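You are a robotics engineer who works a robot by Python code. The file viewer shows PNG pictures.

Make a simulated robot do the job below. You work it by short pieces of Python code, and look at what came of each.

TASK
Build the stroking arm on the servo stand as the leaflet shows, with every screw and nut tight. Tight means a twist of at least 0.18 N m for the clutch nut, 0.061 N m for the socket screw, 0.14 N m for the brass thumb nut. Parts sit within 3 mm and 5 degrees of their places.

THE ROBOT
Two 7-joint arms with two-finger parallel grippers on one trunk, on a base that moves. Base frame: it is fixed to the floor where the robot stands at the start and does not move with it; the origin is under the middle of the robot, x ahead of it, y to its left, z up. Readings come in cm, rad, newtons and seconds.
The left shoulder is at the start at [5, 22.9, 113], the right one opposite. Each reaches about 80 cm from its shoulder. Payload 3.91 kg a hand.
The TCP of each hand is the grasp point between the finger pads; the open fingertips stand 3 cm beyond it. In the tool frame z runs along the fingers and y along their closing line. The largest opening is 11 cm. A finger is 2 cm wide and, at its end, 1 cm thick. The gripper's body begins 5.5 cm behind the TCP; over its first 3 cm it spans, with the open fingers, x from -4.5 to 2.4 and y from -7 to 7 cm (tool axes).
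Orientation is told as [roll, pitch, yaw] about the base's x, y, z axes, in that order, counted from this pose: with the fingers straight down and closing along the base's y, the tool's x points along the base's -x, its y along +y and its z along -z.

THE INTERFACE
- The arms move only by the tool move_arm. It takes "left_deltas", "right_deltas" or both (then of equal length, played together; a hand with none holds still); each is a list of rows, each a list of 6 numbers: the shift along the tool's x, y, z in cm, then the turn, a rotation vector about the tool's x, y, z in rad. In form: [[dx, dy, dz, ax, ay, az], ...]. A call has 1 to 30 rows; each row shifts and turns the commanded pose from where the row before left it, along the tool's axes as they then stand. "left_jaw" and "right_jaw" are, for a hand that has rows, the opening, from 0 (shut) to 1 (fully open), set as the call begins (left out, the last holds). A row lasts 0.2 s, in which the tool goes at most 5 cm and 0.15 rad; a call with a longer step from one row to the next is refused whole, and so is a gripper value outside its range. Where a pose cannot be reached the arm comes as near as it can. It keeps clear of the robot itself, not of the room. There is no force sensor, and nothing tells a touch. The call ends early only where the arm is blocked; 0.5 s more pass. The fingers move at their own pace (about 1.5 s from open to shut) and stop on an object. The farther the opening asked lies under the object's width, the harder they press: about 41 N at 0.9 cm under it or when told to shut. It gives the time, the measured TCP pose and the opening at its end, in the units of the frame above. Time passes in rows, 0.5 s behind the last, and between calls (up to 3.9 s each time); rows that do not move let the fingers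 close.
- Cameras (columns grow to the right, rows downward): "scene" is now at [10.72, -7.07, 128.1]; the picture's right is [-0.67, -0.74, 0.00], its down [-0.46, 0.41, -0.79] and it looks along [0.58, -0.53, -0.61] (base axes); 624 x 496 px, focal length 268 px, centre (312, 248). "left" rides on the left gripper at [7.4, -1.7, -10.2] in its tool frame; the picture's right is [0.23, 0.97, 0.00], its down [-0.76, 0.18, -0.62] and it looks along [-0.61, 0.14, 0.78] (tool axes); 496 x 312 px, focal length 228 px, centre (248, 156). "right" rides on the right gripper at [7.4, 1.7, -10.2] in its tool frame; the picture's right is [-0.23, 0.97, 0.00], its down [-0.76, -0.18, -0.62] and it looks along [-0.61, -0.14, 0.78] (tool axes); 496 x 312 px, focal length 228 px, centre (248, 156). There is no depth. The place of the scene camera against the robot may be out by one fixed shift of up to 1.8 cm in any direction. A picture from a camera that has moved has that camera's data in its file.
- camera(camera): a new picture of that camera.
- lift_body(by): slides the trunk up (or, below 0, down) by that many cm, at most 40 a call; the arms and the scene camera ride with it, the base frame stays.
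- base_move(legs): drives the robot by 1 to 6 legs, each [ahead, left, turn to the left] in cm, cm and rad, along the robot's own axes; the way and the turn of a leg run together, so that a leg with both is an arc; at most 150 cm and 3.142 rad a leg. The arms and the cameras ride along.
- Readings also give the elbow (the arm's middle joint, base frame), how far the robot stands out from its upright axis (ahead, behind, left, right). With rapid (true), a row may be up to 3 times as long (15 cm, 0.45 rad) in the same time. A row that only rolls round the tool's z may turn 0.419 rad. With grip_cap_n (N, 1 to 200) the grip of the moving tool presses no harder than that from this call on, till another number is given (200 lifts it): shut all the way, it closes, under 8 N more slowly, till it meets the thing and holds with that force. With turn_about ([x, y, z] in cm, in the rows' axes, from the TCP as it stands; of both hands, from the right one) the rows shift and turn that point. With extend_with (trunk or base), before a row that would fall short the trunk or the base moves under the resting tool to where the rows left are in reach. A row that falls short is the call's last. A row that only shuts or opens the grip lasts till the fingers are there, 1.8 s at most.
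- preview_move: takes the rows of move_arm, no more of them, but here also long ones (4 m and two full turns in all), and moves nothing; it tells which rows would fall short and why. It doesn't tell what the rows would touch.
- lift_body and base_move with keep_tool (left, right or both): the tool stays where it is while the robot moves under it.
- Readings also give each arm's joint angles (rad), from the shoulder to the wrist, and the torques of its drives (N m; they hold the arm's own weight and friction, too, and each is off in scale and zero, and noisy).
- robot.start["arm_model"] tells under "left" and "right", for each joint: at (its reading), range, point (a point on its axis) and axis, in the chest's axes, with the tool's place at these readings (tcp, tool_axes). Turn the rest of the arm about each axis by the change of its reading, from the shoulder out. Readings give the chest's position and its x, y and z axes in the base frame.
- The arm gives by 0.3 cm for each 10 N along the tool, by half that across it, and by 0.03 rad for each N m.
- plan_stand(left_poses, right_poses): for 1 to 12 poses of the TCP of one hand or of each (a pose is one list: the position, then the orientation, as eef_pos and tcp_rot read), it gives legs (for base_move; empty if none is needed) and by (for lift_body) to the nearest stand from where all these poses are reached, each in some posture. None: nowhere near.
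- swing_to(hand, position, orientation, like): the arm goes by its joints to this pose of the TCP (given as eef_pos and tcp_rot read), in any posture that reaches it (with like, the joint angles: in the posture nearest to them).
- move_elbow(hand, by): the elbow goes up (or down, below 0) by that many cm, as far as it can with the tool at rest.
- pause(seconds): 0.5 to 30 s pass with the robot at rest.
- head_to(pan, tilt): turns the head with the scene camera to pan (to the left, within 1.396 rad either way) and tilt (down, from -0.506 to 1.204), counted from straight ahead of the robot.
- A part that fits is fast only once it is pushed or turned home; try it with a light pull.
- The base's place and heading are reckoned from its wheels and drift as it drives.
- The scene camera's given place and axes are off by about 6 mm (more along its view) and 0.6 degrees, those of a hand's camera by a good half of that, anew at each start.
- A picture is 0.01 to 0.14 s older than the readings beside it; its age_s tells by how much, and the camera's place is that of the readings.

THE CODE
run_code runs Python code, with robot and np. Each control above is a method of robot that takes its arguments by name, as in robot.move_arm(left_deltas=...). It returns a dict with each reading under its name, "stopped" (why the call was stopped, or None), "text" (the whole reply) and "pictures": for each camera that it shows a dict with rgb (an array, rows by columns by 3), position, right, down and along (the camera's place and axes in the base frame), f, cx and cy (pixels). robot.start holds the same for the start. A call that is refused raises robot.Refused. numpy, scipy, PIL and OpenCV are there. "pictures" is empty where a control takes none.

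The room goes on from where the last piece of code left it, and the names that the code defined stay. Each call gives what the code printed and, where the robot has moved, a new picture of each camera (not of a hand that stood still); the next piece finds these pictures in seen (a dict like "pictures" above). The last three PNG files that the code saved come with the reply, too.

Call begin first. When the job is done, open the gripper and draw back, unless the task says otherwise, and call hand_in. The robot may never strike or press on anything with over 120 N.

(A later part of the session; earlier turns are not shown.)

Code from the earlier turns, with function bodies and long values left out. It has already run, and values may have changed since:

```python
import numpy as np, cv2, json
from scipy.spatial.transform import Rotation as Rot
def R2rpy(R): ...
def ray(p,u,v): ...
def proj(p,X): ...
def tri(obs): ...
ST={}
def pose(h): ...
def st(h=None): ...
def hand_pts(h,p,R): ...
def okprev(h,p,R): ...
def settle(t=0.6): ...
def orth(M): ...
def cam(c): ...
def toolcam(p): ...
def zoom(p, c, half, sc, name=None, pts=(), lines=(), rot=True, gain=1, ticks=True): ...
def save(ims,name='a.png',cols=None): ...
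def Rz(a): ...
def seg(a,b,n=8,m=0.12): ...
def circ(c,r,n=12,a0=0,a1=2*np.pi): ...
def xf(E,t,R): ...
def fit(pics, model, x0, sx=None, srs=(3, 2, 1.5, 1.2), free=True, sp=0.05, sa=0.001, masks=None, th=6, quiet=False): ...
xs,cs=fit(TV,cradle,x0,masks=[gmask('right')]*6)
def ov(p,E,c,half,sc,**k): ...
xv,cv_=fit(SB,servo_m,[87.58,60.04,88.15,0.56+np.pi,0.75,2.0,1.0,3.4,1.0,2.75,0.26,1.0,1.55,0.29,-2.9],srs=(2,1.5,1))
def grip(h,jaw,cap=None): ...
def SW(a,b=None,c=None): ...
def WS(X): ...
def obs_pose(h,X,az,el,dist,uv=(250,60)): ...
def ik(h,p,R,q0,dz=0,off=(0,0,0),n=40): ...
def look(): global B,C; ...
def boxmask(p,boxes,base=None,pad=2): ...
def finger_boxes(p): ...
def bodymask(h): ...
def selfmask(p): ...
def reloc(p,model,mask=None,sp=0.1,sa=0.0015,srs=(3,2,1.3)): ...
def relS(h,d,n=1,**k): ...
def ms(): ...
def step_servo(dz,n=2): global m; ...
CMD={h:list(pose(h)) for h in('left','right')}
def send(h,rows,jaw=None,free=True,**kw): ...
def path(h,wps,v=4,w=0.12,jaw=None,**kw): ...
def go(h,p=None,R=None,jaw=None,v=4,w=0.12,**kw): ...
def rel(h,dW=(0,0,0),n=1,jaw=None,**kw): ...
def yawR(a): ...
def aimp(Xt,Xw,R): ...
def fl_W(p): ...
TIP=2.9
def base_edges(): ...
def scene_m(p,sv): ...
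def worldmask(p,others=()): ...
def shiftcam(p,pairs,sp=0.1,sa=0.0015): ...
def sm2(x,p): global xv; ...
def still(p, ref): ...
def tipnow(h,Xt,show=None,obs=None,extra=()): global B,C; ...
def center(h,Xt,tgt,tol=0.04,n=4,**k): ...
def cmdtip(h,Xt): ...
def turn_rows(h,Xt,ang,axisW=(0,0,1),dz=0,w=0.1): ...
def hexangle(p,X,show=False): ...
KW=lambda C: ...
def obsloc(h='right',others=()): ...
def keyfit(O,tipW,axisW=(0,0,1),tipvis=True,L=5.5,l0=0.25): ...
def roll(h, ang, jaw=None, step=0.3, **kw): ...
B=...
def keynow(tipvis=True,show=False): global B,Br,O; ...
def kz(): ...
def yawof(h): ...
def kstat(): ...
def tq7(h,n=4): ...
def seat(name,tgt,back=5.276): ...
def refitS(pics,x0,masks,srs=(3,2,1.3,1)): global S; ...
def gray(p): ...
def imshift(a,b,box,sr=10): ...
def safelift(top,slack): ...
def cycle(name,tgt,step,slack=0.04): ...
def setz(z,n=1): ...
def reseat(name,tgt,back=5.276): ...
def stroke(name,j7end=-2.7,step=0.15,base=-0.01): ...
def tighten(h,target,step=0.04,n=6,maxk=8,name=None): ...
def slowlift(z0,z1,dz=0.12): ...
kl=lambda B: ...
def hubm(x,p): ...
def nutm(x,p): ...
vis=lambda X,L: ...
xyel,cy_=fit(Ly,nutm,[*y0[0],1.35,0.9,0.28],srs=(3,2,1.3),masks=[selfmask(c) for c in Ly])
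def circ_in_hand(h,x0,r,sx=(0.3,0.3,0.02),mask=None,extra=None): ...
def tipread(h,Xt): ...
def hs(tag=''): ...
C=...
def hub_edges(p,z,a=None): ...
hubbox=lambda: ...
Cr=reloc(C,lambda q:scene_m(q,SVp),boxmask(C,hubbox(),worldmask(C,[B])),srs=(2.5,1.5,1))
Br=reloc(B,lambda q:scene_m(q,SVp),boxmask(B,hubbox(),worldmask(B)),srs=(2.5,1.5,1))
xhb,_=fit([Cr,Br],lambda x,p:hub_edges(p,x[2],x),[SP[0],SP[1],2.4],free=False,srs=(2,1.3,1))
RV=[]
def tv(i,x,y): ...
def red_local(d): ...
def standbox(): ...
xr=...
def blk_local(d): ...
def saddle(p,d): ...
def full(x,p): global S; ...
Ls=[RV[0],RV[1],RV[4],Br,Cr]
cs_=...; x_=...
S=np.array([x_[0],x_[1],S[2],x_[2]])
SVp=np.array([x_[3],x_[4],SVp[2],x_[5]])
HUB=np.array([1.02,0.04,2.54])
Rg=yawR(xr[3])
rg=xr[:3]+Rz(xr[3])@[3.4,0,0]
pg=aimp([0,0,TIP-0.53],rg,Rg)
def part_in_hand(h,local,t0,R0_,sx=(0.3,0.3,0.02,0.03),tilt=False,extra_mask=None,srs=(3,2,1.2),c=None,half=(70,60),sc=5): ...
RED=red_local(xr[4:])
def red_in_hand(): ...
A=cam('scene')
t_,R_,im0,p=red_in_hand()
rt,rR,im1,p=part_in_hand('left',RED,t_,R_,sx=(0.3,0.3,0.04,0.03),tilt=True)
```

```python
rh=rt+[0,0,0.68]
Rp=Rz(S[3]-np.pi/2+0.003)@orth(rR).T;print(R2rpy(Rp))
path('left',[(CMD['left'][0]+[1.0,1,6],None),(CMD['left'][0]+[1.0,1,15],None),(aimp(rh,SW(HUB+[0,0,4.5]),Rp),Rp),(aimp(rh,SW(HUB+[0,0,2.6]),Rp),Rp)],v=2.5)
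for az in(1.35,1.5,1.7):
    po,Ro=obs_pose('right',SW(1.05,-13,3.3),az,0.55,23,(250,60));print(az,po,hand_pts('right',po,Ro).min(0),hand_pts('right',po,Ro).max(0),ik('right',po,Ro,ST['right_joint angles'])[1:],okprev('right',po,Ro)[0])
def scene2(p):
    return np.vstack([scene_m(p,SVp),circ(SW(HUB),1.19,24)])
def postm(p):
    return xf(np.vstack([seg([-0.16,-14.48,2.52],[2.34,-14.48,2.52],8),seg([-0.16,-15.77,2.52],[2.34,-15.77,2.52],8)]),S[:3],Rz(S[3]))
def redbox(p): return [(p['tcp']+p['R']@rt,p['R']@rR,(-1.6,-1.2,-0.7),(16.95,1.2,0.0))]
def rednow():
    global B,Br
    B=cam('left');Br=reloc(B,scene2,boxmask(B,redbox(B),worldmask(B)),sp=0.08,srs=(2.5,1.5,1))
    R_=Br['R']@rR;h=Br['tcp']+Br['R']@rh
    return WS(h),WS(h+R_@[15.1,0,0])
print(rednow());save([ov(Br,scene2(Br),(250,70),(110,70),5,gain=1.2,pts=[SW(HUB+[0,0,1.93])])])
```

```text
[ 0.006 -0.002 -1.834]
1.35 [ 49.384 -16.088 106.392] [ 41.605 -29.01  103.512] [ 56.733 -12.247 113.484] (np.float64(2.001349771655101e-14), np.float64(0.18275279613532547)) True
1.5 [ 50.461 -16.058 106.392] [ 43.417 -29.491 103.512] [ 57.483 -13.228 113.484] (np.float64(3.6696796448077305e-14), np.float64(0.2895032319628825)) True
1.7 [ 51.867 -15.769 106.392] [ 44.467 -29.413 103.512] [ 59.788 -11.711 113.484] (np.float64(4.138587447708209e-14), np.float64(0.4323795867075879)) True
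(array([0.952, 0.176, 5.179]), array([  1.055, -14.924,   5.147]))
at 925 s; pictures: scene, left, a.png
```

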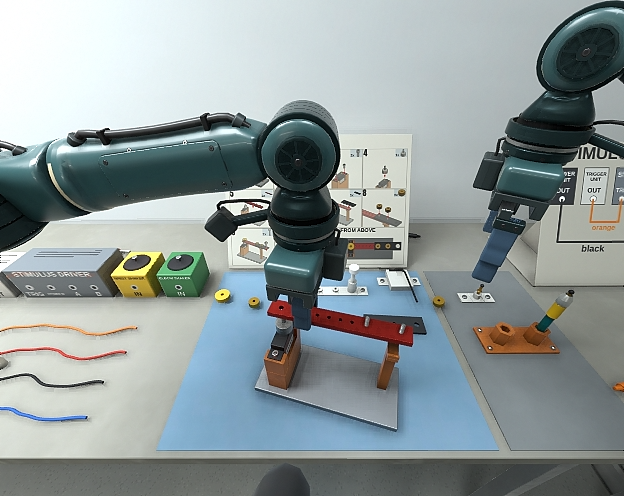

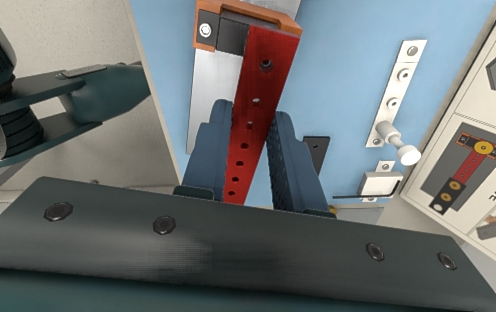

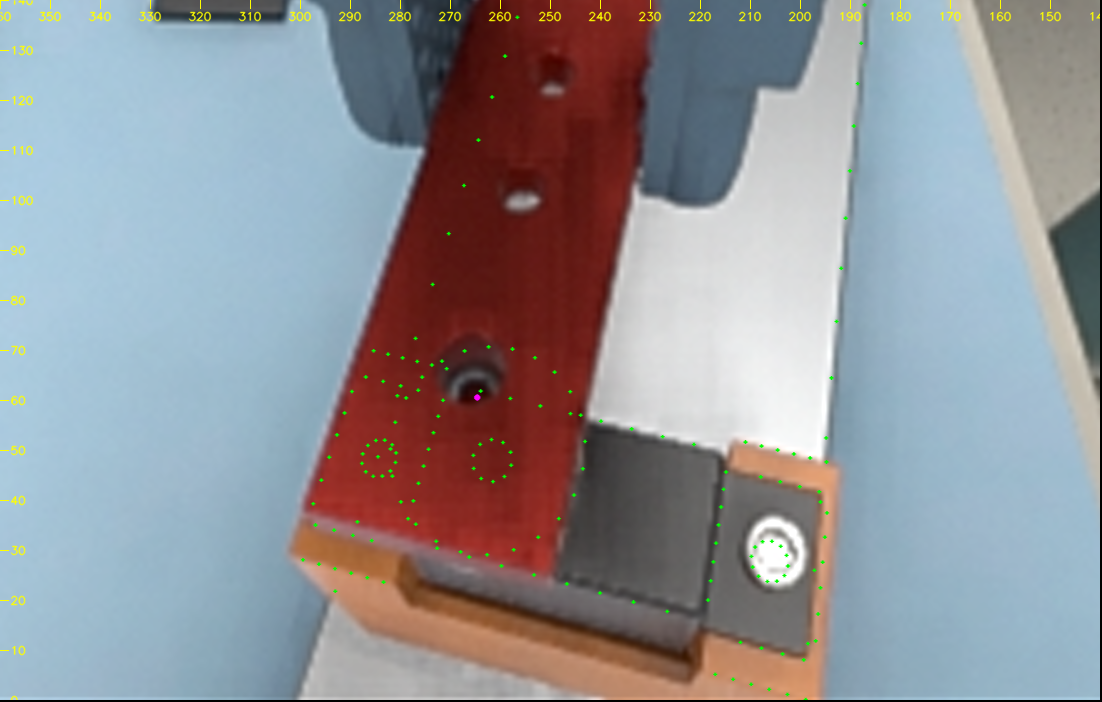

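```python
po,Ro=obs_pose('right',SW(1.05,-13,3.3),1.4,0.55,23,(250,60));path('right',[(po+[0,-6,4],Ro),(po,Ro)],v=3)
TG=np.array([1.07,0.03])
def redshow():
    global C
    C=cam('right');R_=Br['R']@rR;t=Br['tcp']+Br['R']@rt
    save([zoom(Br,(265,62),25,12,gain=1.5,pts=[SW(TG[0],TG[1],4.47)]),ov(C,np.vstack([postm(C),xf(RED,t,R_)]),proj(C,SW(1.05,-15,3.6)).round(),(42,37),8,gain=1.3)])
h_,e_=rednow();relS('left',[TG[0]-h_[0],TG[1]-h_[1],4.7-h_[2]],free=False)
for i in range(4):
    h_,e_=rednow();print(h_,e_);e=TG-h_[:2]
    if np.linalg.norm(e)<0.04 or i==3: break
    relS('left',[0.65*e[0],0.65*e[1],0],free=False)
redshow()
```

```text
[1.087 0.094 4.58 ] [  1.173 -15.006   4.558]
[1.079 0.006 4.661] [  1.193 -15.093   4.63 ]
at 928 s; pictures: scene, right, left, a.png
```

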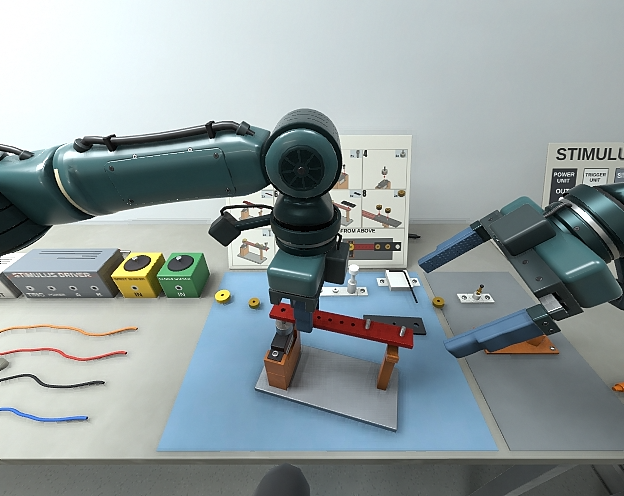

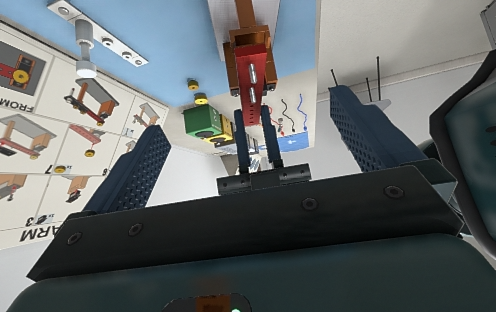

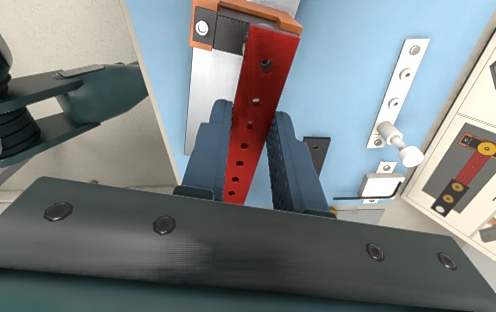

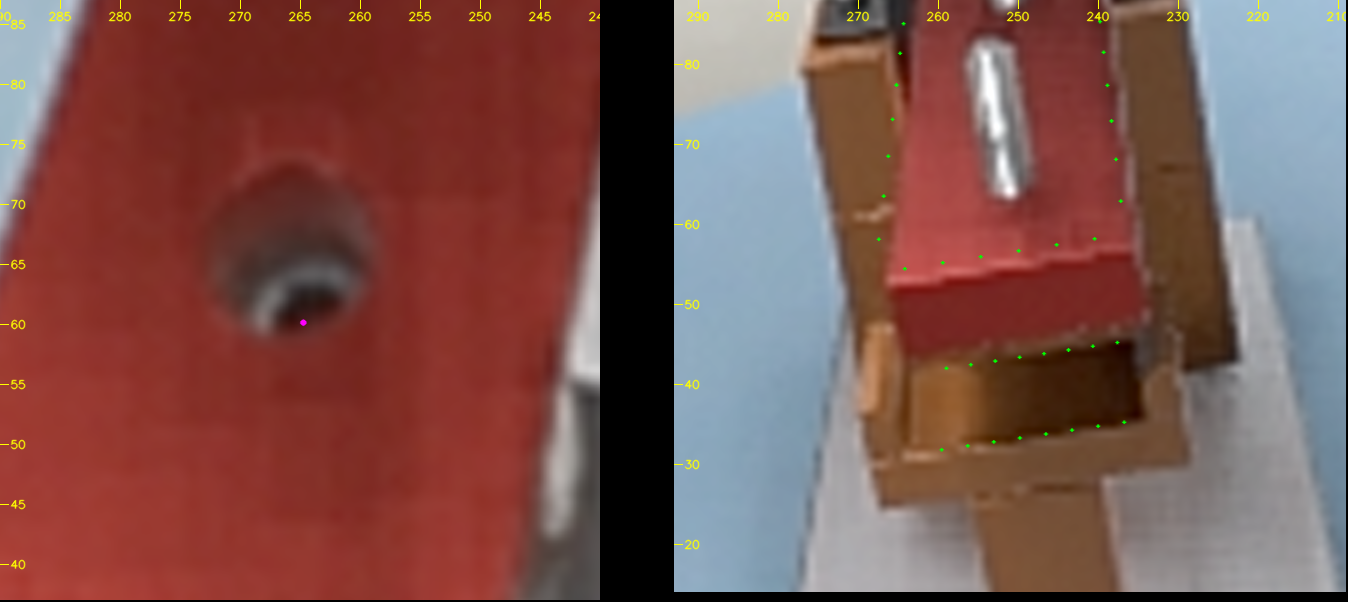

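```python
TG=np.array([1.035,0.03])
send('left',turn_rows('left',rh,-0.011),free=False)
for i in range(4):
    h_,e_=rednow();print(h_,e_);e=TG-h_[:2]
    if np.linalg.norm(e)<0.045 or i==3: break
    relS('left',[0.65*e[0],0.65*e[1],0],free=False)
zc=h_[2]
for dz in(0.25,0.25,0.4,0.4):
    relS('left',[0,0,-dz],free=False);zc-=dz;h_,e_=rednow();print(h_,e_,'want',round(zc,2),ST['left_joint torques'][:3])
    if h_[2]-zc>0.2: break
redshow()
```

```text
[ 1.063 -0.068  4.641] [  1.002 -15.168   4.556]
[1.121 0.053 4.611] [  1.029 -15.047   4.576]
[1.02  0.029 4.722] [  0.921 -15.071   4.663]
[1.026 0.04  4.326] [  0.931 -15.059   4.283] want 4.47 [17.7, 1.17, 5.16]
[1.017 0.032 4.186] [  0.915 -15.067   4.137] want 4.22 [17.49, 1.66, 5.25]
[0.977 0.032 3.77 ] [  0.879 -15.068   3.709] want 3.82 [17.37, 1.29, 5.3]
[0.971 0.021 3.325] [  0.862 -15.078   3.265] want 3.42 [17.88, 1.37, 5.42]
at 933 s; pictures: scene, left, a.png
```

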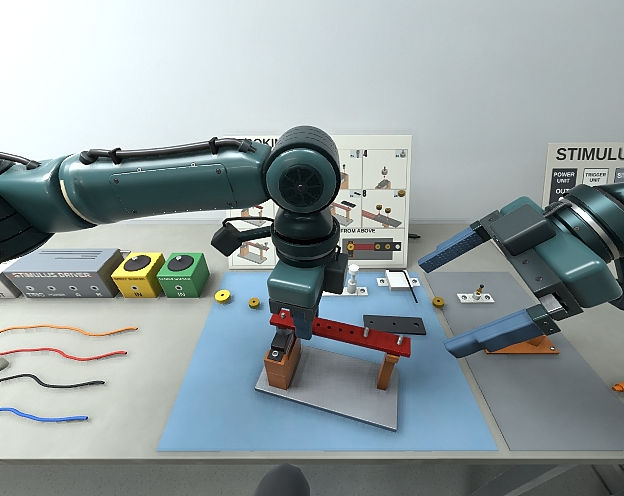

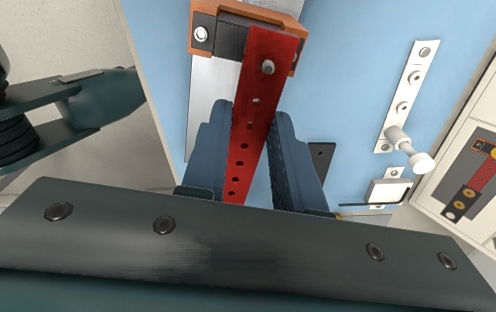

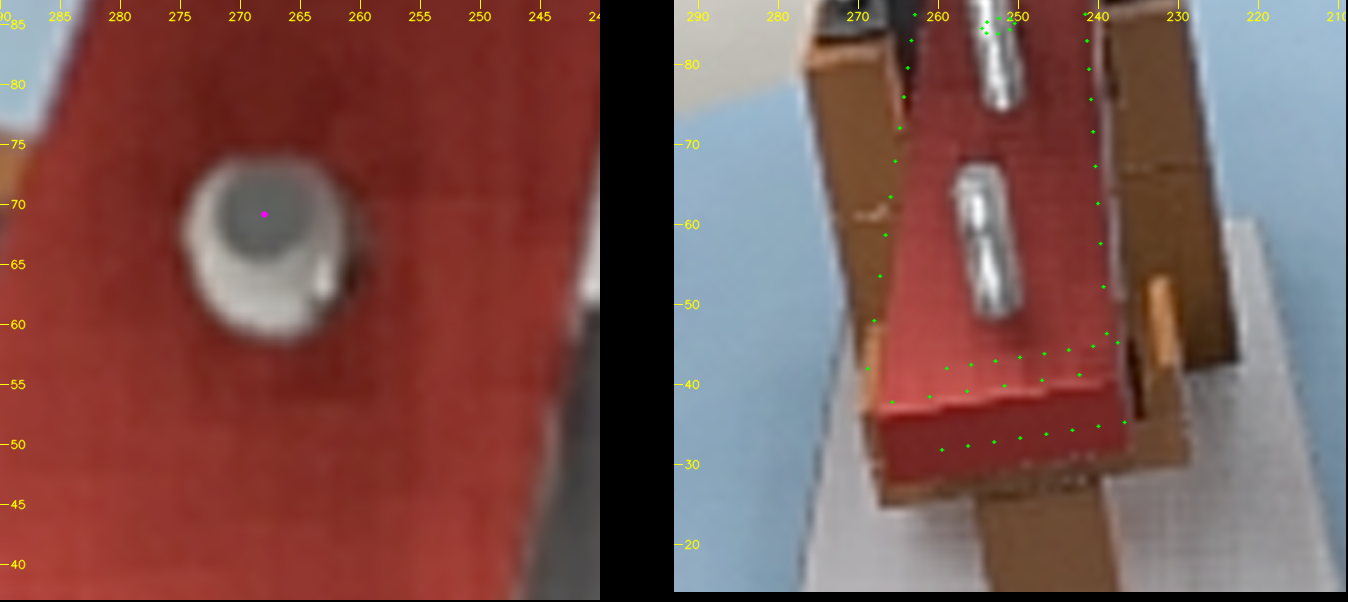

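```python
relS('left',[0.04,0,0],free=False);send('left',turn_rows('left',rh,0.004),free=False)
h_,e_=rednow();zc=h_[2];print(h_,e_)
for dz in(0.3,0.3,0.2,0.12):
    relS('left',[0,0,-dz],free=False);zc-=dz;h_,e_=rednow();print(h_,e_,'want',round(zc,2),ST['left_joint torques'])
    if h_[2]-zc>0.17: break
redshow()
```

```text
[0.978 0.014 3.328] [  0.873 -15.085   3.26 ]
[1.03  0.012 3.078] [  0.96  -15.088   2.967] want 3.03 [16.66, -0.2, 5.05, 0.12, 0.18, 0.76, 0.01]
[0.969 0.017 2.816] [  0.88  -15.082   2.729] want 2.73 [15.61, 0.23, 4.98, 0.65, 0.16, 0.86, -0.03]
[0.969 0.017 2.792] [  0.879 -15.083   2.73 ] want 2.53 [13.55, -0.24, 2.84, 0.46, 0.03, 0.96, -0.01]
at 935 s; pictures: scene, left, a.png
```

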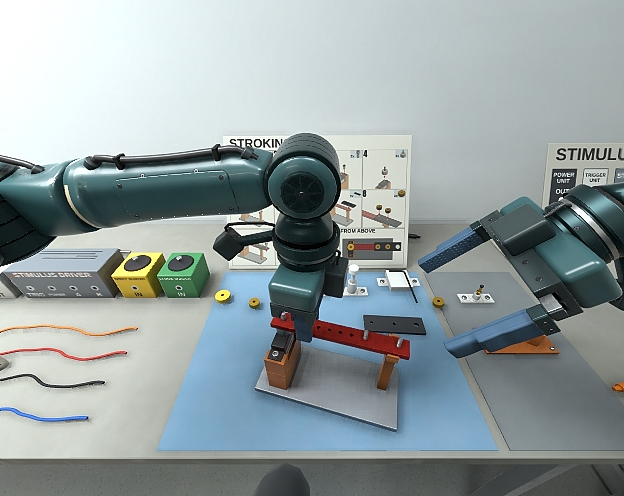

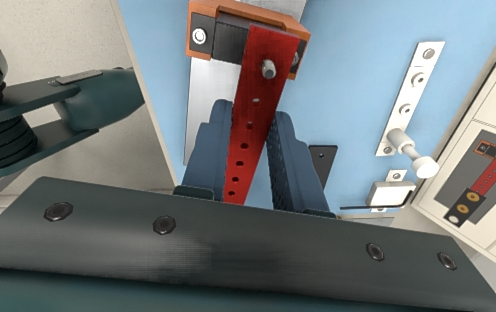

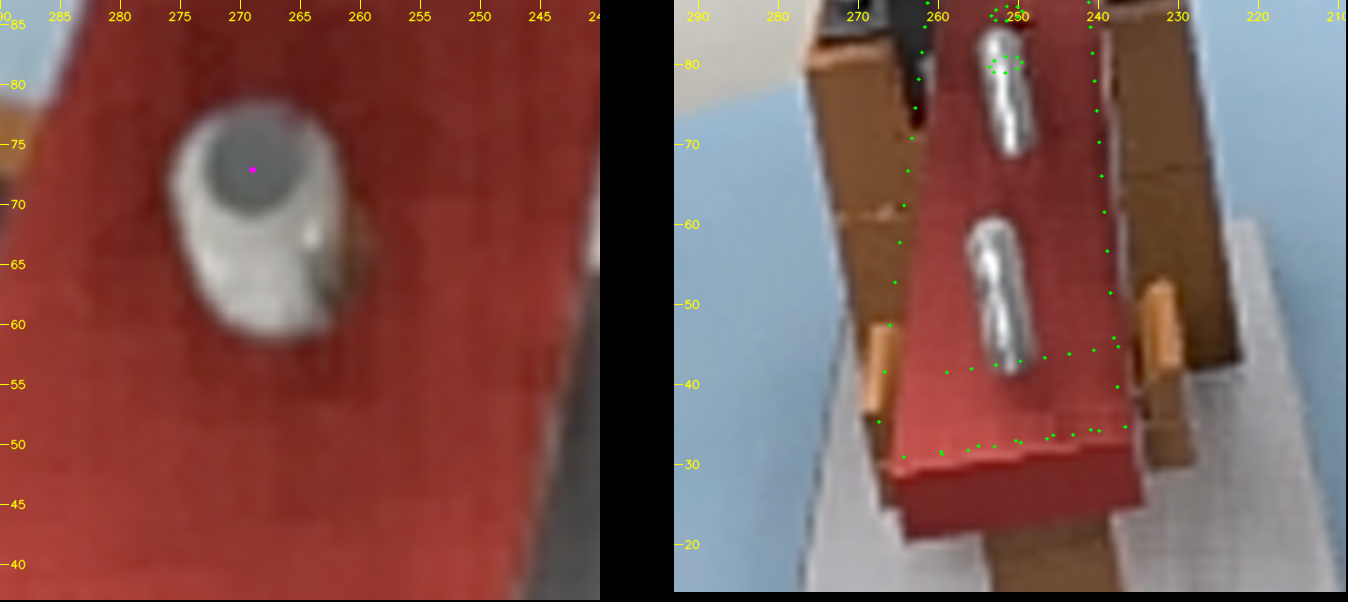

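```python
import inspect
st()
```

```text
left pos [52.18  0.26 99.44] rpy [ 0.005  0.002 -1.844] gap 2.35 q [1.628, 0.283, -1.461, 1.894, 1.658, -1.672, -0.227] elb [ 52.  30. 115.]
right pos [ 49.69 -16.16 106.45] rpy [ 0.001 -0.749  1.46 ] gap 11.01 q [2.032, 1.347, -1.789, 2.295, 2.201, -1.031, -0.602] elb [ 29. -52. 116.]
t 934.9 chest [ 16.19   0.47 113.17]
at 935 s; pictures: none, as the robot has not moved
```

```python
rel('left',[0,0,0.2],1,free=False)
print(grip('left',0.4))
B,C=look()
P0=C
save([zoom(C,proj(C,SW(1.05,-7,3)).round(),(130,75),4,gain=1.2), zoom(B,(248,156),(248,156),2)],cols=1)
st()
```

```text
4.35
left pos [52.15  0.21 99.14] rpy [ 0.003  0.002 -1.844] gap 4.35 q [1.627, 0.279, -1.463, 1.892, 1.658, -1.672, -0.227] elb [ 52.  30. 115.]
right pos [ 49.71 -16.18 106.45] rpy [ 0.001 -0.749  1.46 ] gap 11.01 q [2.033, 1.347, -1.789, 2.295, 2.201, -1.033, -0.602] elb [ 29. -52. 117.]
t 936.2 chest [ 16.22   0.44 113.16]
at 936 s; pictures: scene, left, a.png
```

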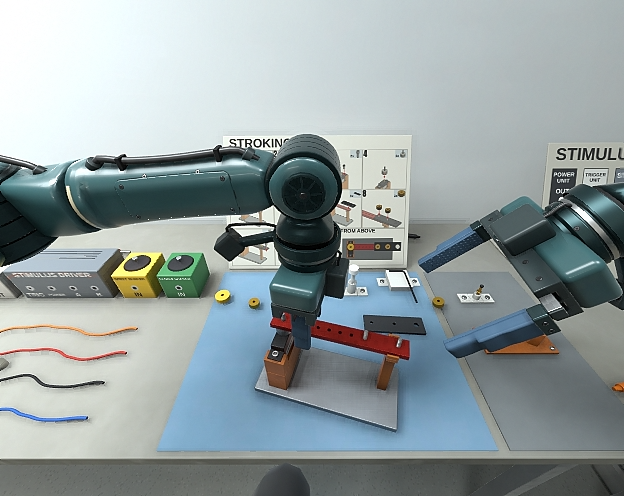

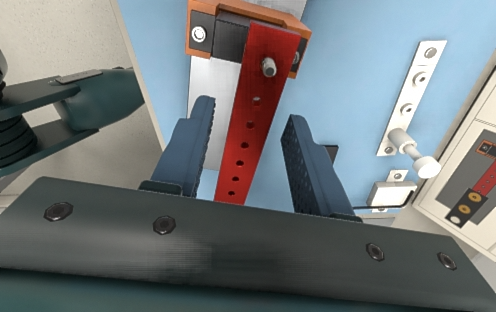

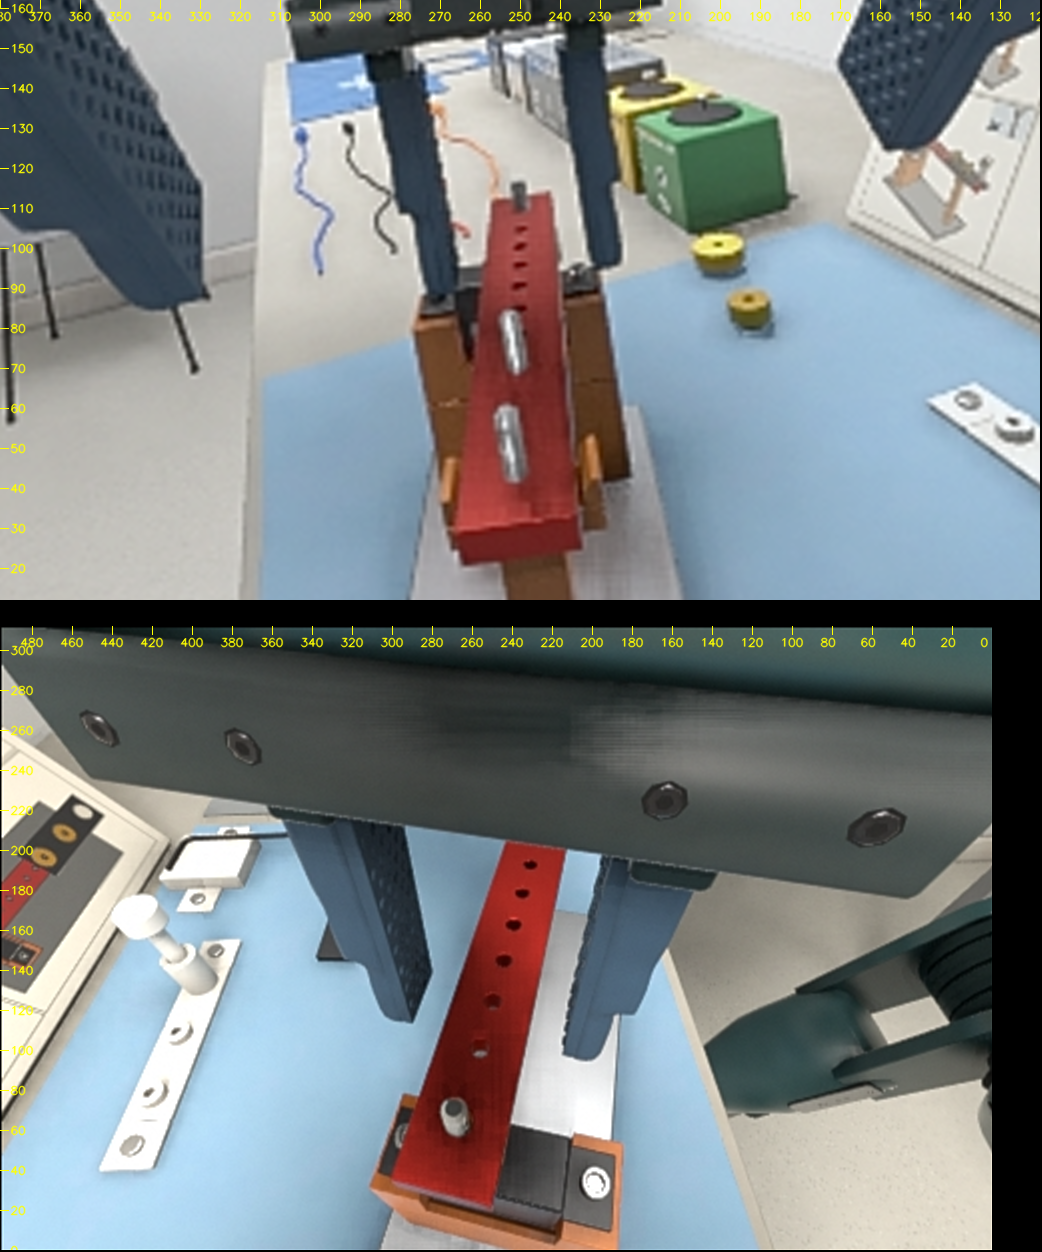

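```python
rel('left',[0,0,6],3)
for az,el,dist in [(0.1,0.3,22),(0.3,0.3,22),(0.5,0.3,22),(0.5,0.2,22),(0.8,0.2,22)]:
    p,R=obs_pose('right',SW(1.05,-6,2.8),az,el,dist,(250,40))
    print(az,el,p.round(1),R[:,2].round(2))
    try: print(okprev('right',p,R))
    except Exception as e: print(e)
```

```text
0.1 0.3 [ 43.5  -4.5 104.4] [ 0.87  0.12 -0.48]
(False, 'right hand would fall short: row 1 (row 1: joint 4 at its end (1 is at the shoulder); short by 10.6 cm and 1.065 rad; no clear posture reaches the last pose from here; it does with the base -7.1 cm ahead and -7.1 to the left; with extend_with the robot looks for a place from which the rows are in reach)')
0.3 0.3 [ 44.1  -6.1 104.4] [ 0.83  0.29 -0.48]
(False, 'right hand would fall short: row 1 (row 1: joint 4 at its end (1 is at the shoulder); short by 9.0 cm and 0.873 rad; no clear posture reaches the last pose from here; it does with the base -7.1 cm ahead and -7.1 to the left; with extend_with the robot looks for a place from which the rows are in reach)')
0.5 0.3 [ 45.   -7.5 104.4] [ 0.75  0.45 -0.48]
(False, 'right hand would fall short: row 1 (row 1: joint 4 at its end (1 is at the shoulder); short by 7.3 cm and 0.698 rad; the last pose is in reach with the trunk moved by -20.0 cm; with extend_with the robot looks for a place from which the rows are in reach)')
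0.5 0.2 [ 44.4  -7.9 103.6] [ 0.79  0.47 -0.39]
(False, 'right hand would fall short: row 1 (row 1: joint 4 at its end (1 is at the shoulder); short by 7.7 cm and 0.733 rad; the last pose is in reach with the trunk moved by -25.0 cm; with extend_with the robot looks for a place from which the rows are in reach)')
0.8 0.2 [ 46.4  -9.7 103.6] [ 0.62  0.68 -0.39]
(False, 'right hand would fall short: row 1 (row 1: joint 4 at its end (1 is at the shoulder); short by 4.9 cm and 0.454 rad; the last pose is in reach with the trunk moved by -25.0 cm; with extend_with the robot looks for a place from which the rows are in reach)')
at 937 s; pictures: scene, left
```

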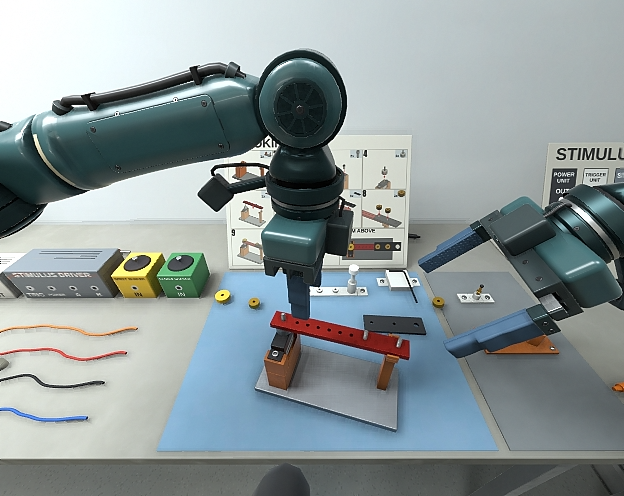

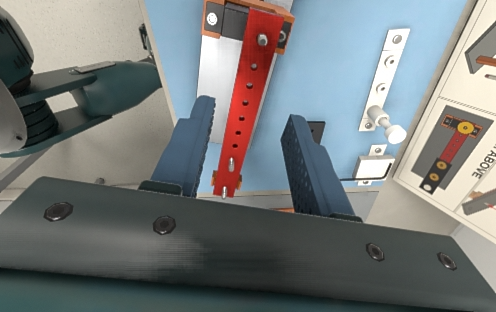

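```python
for az,el,dist in [(-1.84,0.15,20),(-1.5,0.15,20),(-1.2,0.15,20),(-1.0,0.15,20),(-1.2,0.25,20)]:
    p,R=obs_pose('left',SW(1.05,0,2.6),az,el,dist,(250,40))
    print(az,el,p.round(1),R[:,2].round(2),'minz',hand_pts('left',p,R)[:,2].min().round(1))
    try: print(okprev('left',p,R))
    except Exception as e: print(e)
print(xr, xv, xs)
```

```text
-1.84 0.15 [ 56.5  11.6 102.6] [-0.3  -0.89 -0.34] minz 96.2
(True, 'every row is in reach')
-1.5 0.15 [ 53.6  12.3 102.6] [ 0.01 -0.94 -0.34] minz 96.2
(True, 'every row is in reach')
-1.2 0.15 [ 51.   12.  102.6] [ 0.29 -0.89 -0.34] minz 96.2
(True, 'every row is in reach')
-1.0 0.15 [ 49.4  11.4 102.6] [ 0.46 -0.82 -0.34] minz 96.2
(False, 'left hand would fall short: row 1 (row 1: joint 4 at its end (1 is at the shoulder); short by 2.6 cm and 0.314 rad; the last pose is in reach with the trunk moved by 10.0 cm; with extend_with the robot looks for a place from which the rows are in reach)')
-1.2 0.25 [ 51.2  11.4 103.4] [ 0.28 -0.86 -0.43] minz 98.3
(True, 'every row is in reach')
[59.911 12.57  85.964 -1.531 -1.563 16.917  1.191  0.319  1.999  1.505  0.224] [87.606 60.053 88.016  3.707  0.765  1.969  1.001  3.431  1.006  2.745  0.243  0.999  1.563  0.25  -2.933] [ 50.635   3.552  93.743  -0.169   2.745   2.055   3.569   1.434   0.26   -7.221  -4.381   4.368 -17.367   3.446]
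at 937 s; pictures: scene
```

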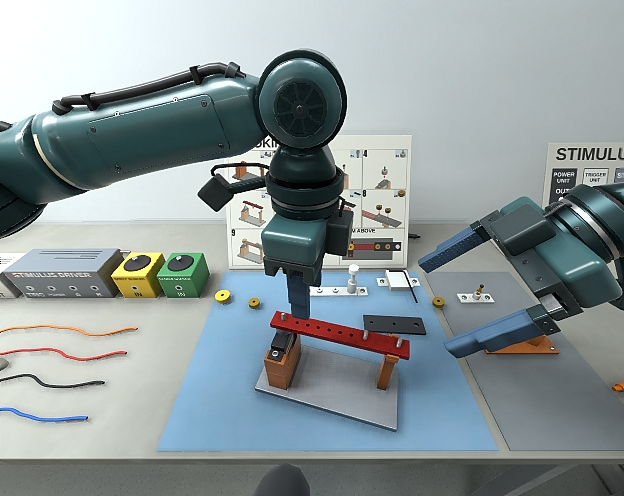

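```python
p,R=obs_pose('left',SW(1.05,0,2.6),-1.6,0.12,19,(250,40))
path('left',[(pose('left')[0]+[1,8,2],None),(p+[0,0,3],R),(p,R)],jaw=1)
settle(0.5)
B=cam('left');Br=reloc(B,lambda q:scene_m(q,SVp),worldmask(B),srs=(2.5,1.5,1,0.8))
print(Br['position']-B['position'])
save([zoom(B,proj(B,SW(1.05,0,2.6)).round(),(60,45),9,gain=1.5),ov(Br,scene2(Br),proj(B,SW(1.05,0,2.6)).round(),(60,45),9,gain=1.5)],cols=1)
```

```text
[-0.033 -0.029 -0.008]
at 941 s; pictures: scene, left, a.png
```

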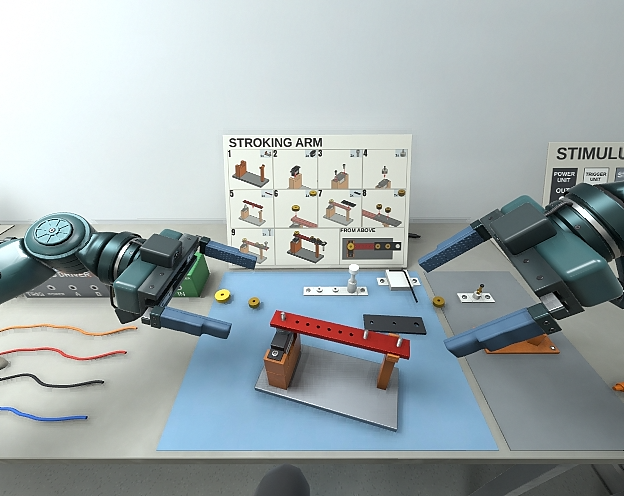

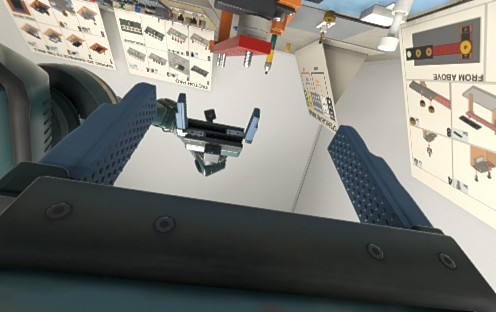

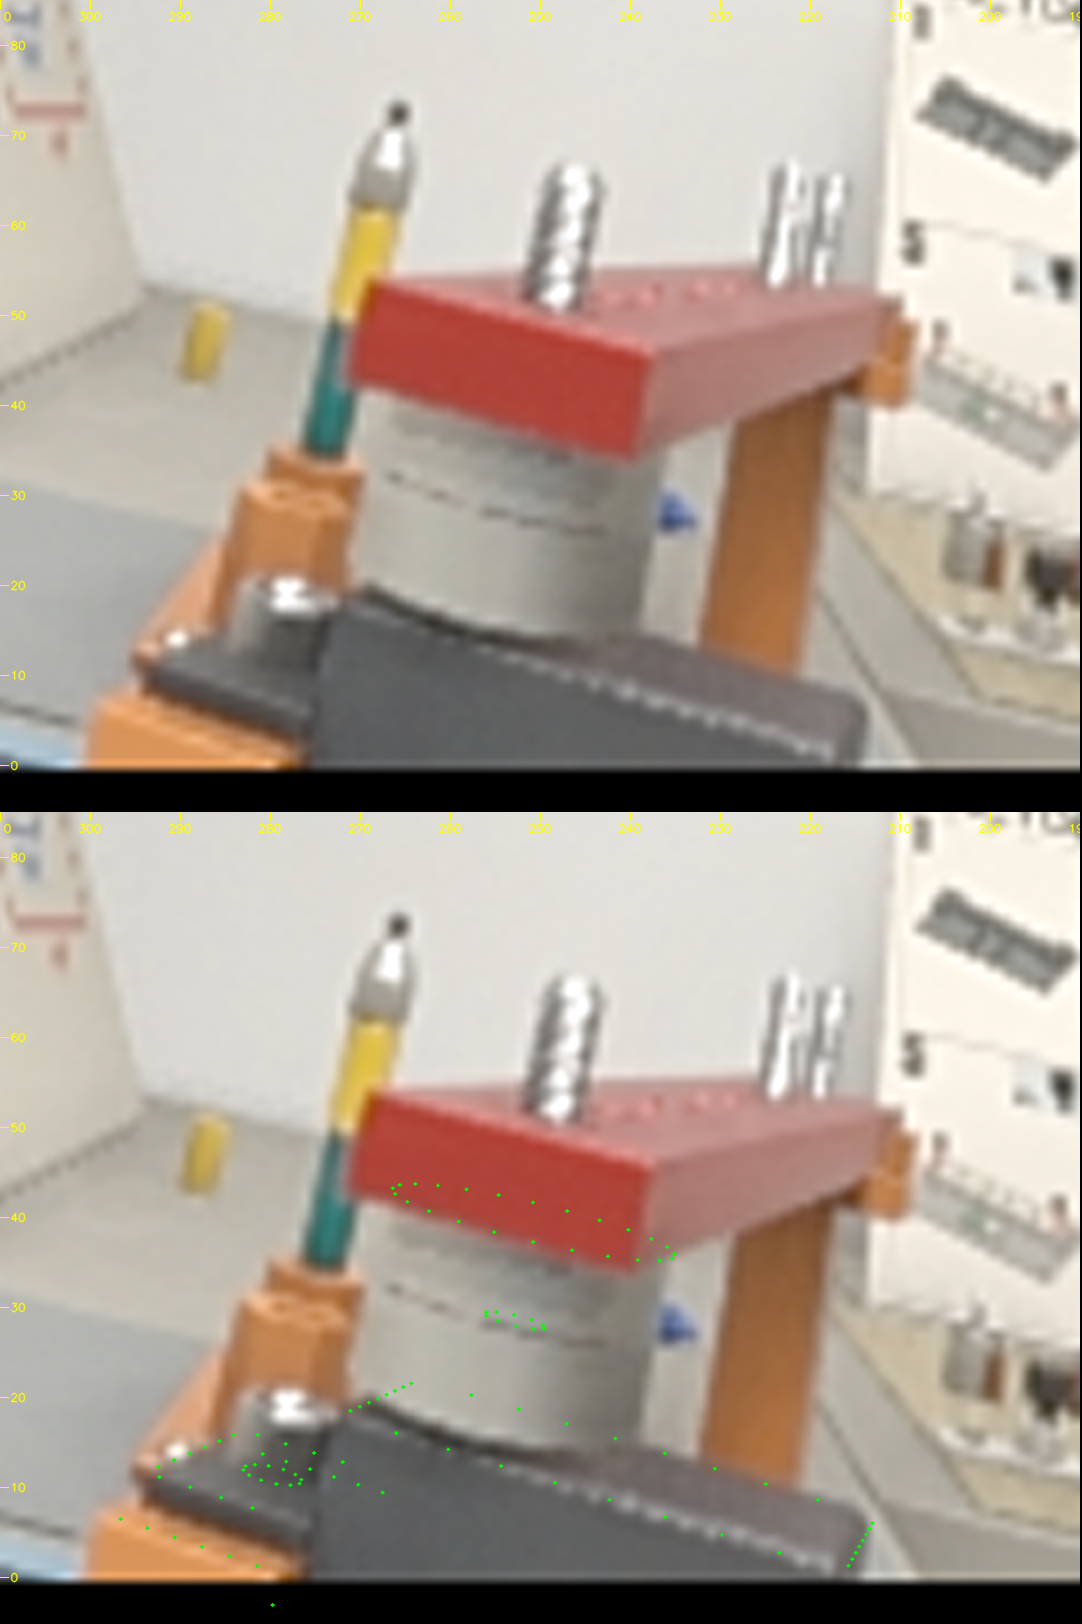

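```python
P_side=Br
# heights from the side view
def zat(p,uv,X):
    o,d=ray(p,*uv);X=np.array(X);t=((X-o)[:2]@d[:2])/(d[:2]@d[:2]);return WS(o+t*d)
print('stud top',zat(Br,(246,66.3),SW(1.035,0.03,4)),'arm top at stud',zat(Br,(248.3,51.3),SW(1.035,0.03,4)))
print('end corner top',zat(Br,(237.6,45.3),SW(1.035-1.19,1.56,4)),'bot',zat(Br,(239.6,33.3),SW(1.035-1.19,1.56,4)))
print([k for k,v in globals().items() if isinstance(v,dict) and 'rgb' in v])
YN=np.array(xyel[:3])
p0=pose('left')[0]
path('left',[(p0+[0,2,6],None),(YN+[0,0,14],yawR(-1.75))],jaw=0.5)
settle(0.5);B=cam('left');PY1=B
x,_=fit([B],nutm,xyel,sx=[1,1,0.05,0.05,0.05,0.03],free=False,masks=[selfmask(B)])
save([ov(B,nutm(x,B),proj(B,x[:3]).round(),30,12)]);st()
```

```text
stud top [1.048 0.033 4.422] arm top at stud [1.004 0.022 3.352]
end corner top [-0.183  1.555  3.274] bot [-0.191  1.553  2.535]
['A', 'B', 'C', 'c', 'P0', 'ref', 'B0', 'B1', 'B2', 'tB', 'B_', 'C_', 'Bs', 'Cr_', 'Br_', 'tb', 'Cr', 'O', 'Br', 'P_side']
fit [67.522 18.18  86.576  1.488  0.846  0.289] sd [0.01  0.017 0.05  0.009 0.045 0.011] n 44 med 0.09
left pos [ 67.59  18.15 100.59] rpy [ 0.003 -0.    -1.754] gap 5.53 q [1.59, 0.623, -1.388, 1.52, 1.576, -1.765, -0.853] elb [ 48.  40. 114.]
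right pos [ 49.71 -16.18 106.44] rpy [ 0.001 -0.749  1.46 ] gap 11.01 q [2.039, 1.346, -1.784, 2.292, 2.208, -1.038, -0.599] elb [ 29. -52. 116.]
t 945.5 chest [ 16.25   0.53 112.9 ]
at 946 s; pictures: scene, left, a.png
```

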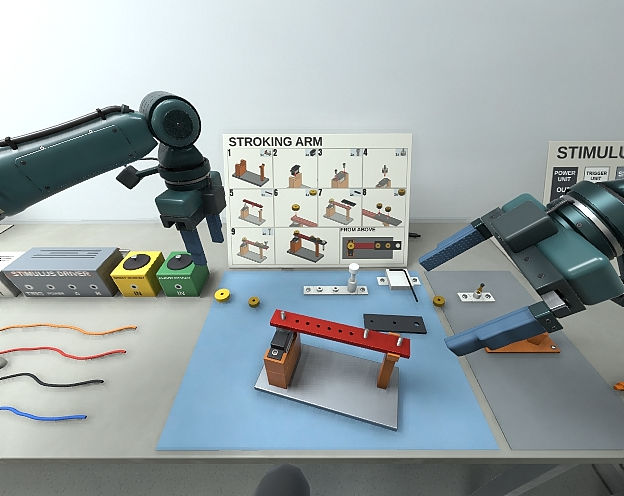

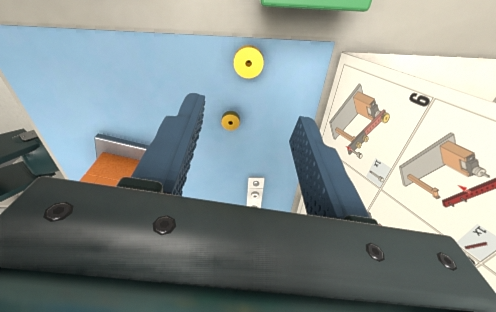

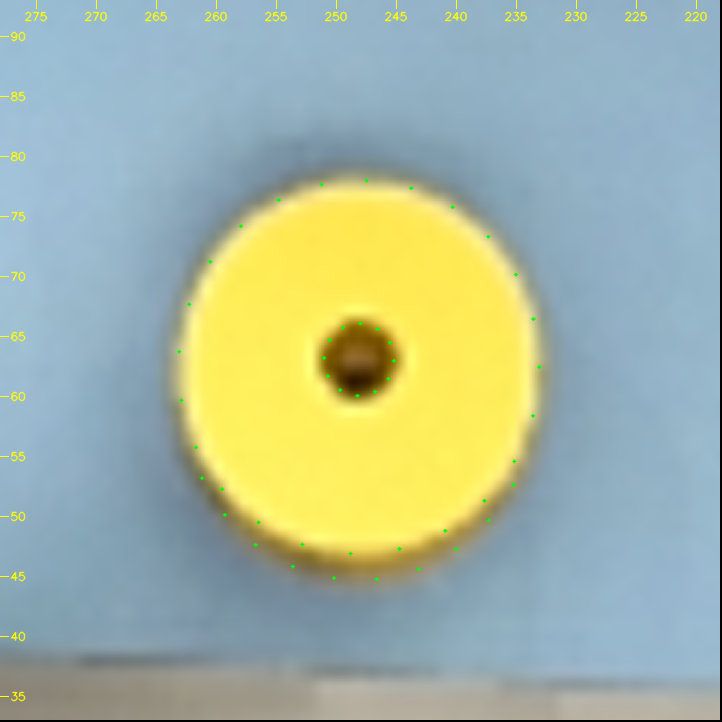

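```python
YN=np.array([67.51,18.19,86.58])
go('left',YN+[0,0,5.5],yawR(-1.75),jaw=0.42,v=3)
go('left',YN+[0,0,2.12],None,v=1.5);settle(0.5)
def nut_hand(h,x0,r,rh,sx=(0.3,0.3,0.02)):
    x,im,p=circ_in_hand(h,x0,r,sx=sx,extra=(rh,0));return x,im,p
pp,RR=pose('left');x0=RR.T@(YN-pp);print(x0)
x,im,p=nut_hand('left',x0,1.485,0.29);print(x)
x2,im2,p=nut_hand('left',x0,1.485,0.29,sx=(.3,.3,.3));print(x2)
save([im,im2]);st()
```

```text
[0.099 0.074 2.12 ]
[-0.011  0.029  2.126]
[-0.022  0.032  2.147]
left pos [67.41 18.11 88.7 ] rpy [ 0.003  0.    -1.756] gap 4.65 q [1.379, 0.634, -1.454, 1.532, 1.414, -1.566, -0.864] elb [ 47.  40. 108.]
right pos [ 49.71 -16.18 106.44] rpy [ 0.002 -0.75   1.459] gap 11.01 q [2.051, 1.346, -1.799, 2.292, 2.21, -1.035, -0.602] elb [ 29. -52. 117.]
t 948.2 chest [ 16.32   0.42 112.86]
at 948 s; pictures: scene, left, a.png
```

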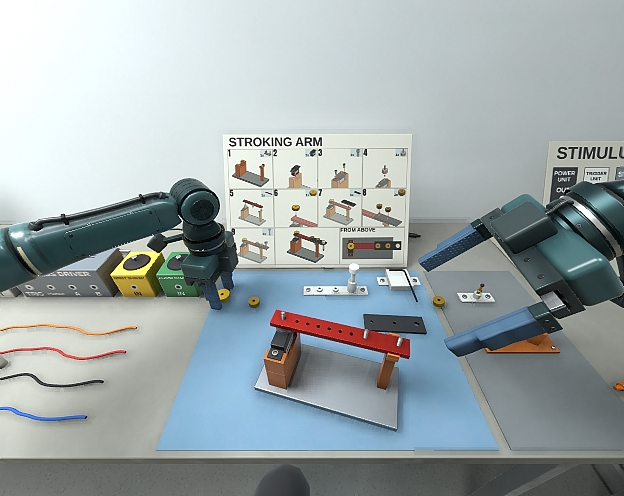

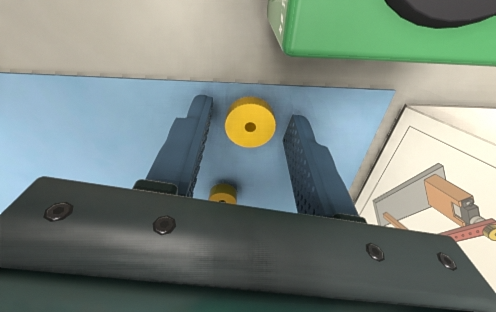

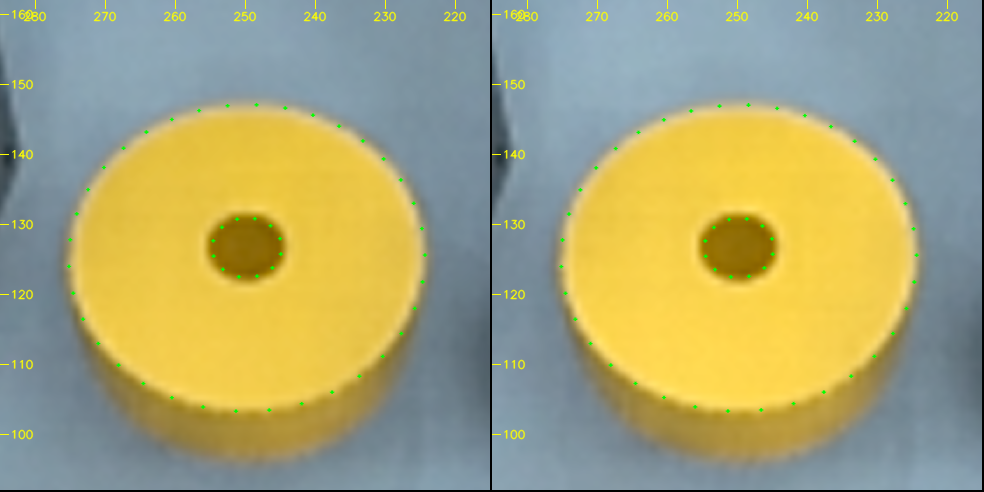

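```python
print(grip('left',0,20));settle(0.5)
x,im,p=nut_hand('left',[0,0,2.13],1.485,0.3);print(x)
rel('left',[0,0,2],2);rel('left',[0,0,14],5)
x2,im2,p=nut_hand('left',[0,0,2.13],1.485,0.3);print(x2)
NT=x2.copy()
AX=np.array([1.035,0.03])
go('left',SW(1.035,0.03,4.45+1.3+2.13+2.0),yawR(-1.75),v=3);settle(0.5)
B,C=look()
save([im,im2,zoom(C,proj(C,SW(1.035,0.03,6)).round(),35,7,gain=1.3)]);st()
```

```text
2.89
[-0.025  0.032  2.131]
[0.001 0.045 2.141]
left pos [ 53.26   3.49 103.69] rpy [ 0.003 -0.    -1.754] gap 2.91 q [1.679, 0.377, -1.388, 1.902, 1.738, -1.747, -0.204] elb [ 50.  33. 117.]
right pos [ 49.71 -16.18 106.44] rpy [ 0.002 -0.75   1.459] gap 11.01 q [1.97, 1.353, -1.737, 2.299, 2.183, -1.033, -0.599] elb [ 29. -52. 116.]
t 954.9 chest [ 16.26   0.55 113.56]
at 955 s; pictures: scene, left, a.png
```

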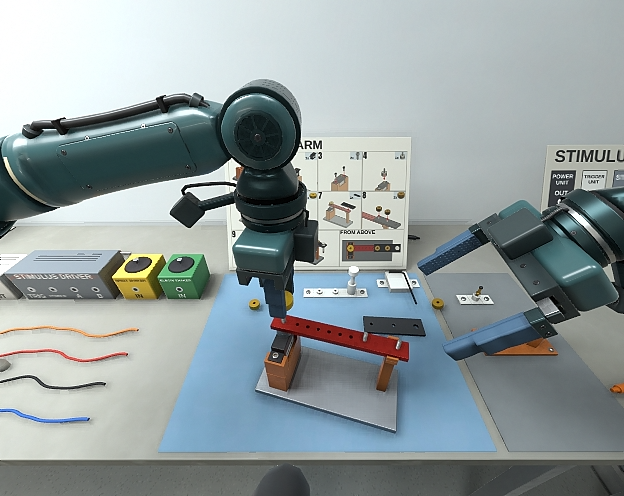

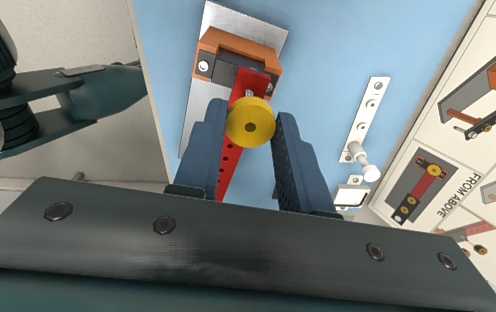

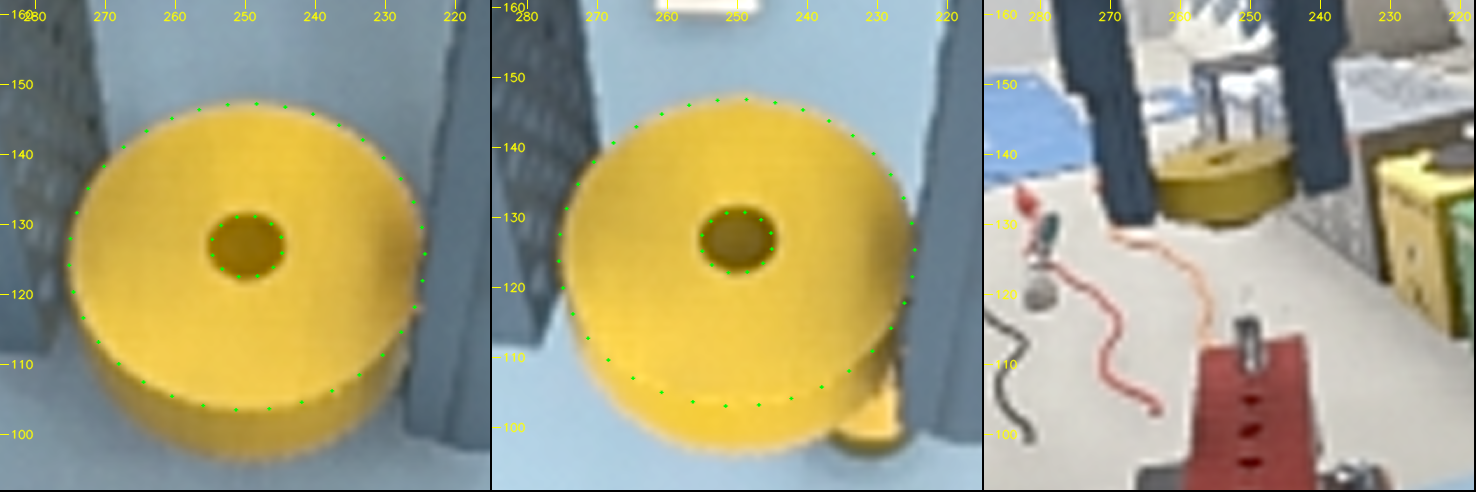

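```python
p,R=obs_pose('right',SW(1.035,0.03,4.5),1.35,0.15,24,(250,50))
print(p,WS(hand_pts('right',p,R)).round(1));ok=okprev('right',p,R);print(ok)
if ok[0]:
    go('right',p,R,v=2.5);settle(0.5)
    O=obsloc();print(O['position']-cam('right')['position'])
    save([zoom(O,proj(O,SW(1.035,0.03,5.5)).round(),40,12,gain=1.4,pts=[SW(1.035,0.03,4.45),pose('left')[0]+pose('left')[1]@NT])])
```

```text
[ 52.115  -7.634 104.663] [[ -4.2  -9.4   8.8]
 [ -4.2  -8.7  10.7]
 [  9.8  -8.1   8.8]
 [  9.7  -7.3  10.7]
 [ -3.6 -15.2  17.1]
 [ 10.3 -13.9  17.1]
 [ -3.4 -17.8  10.7]
 [ 10.5 -16.5  10.7]
 [  1.9 -23.4   5. ]]
(True, 'every row is in reach')
[-0.002 -0.006  0.016]
at 957 s; pictures: scene, right, a.png
```

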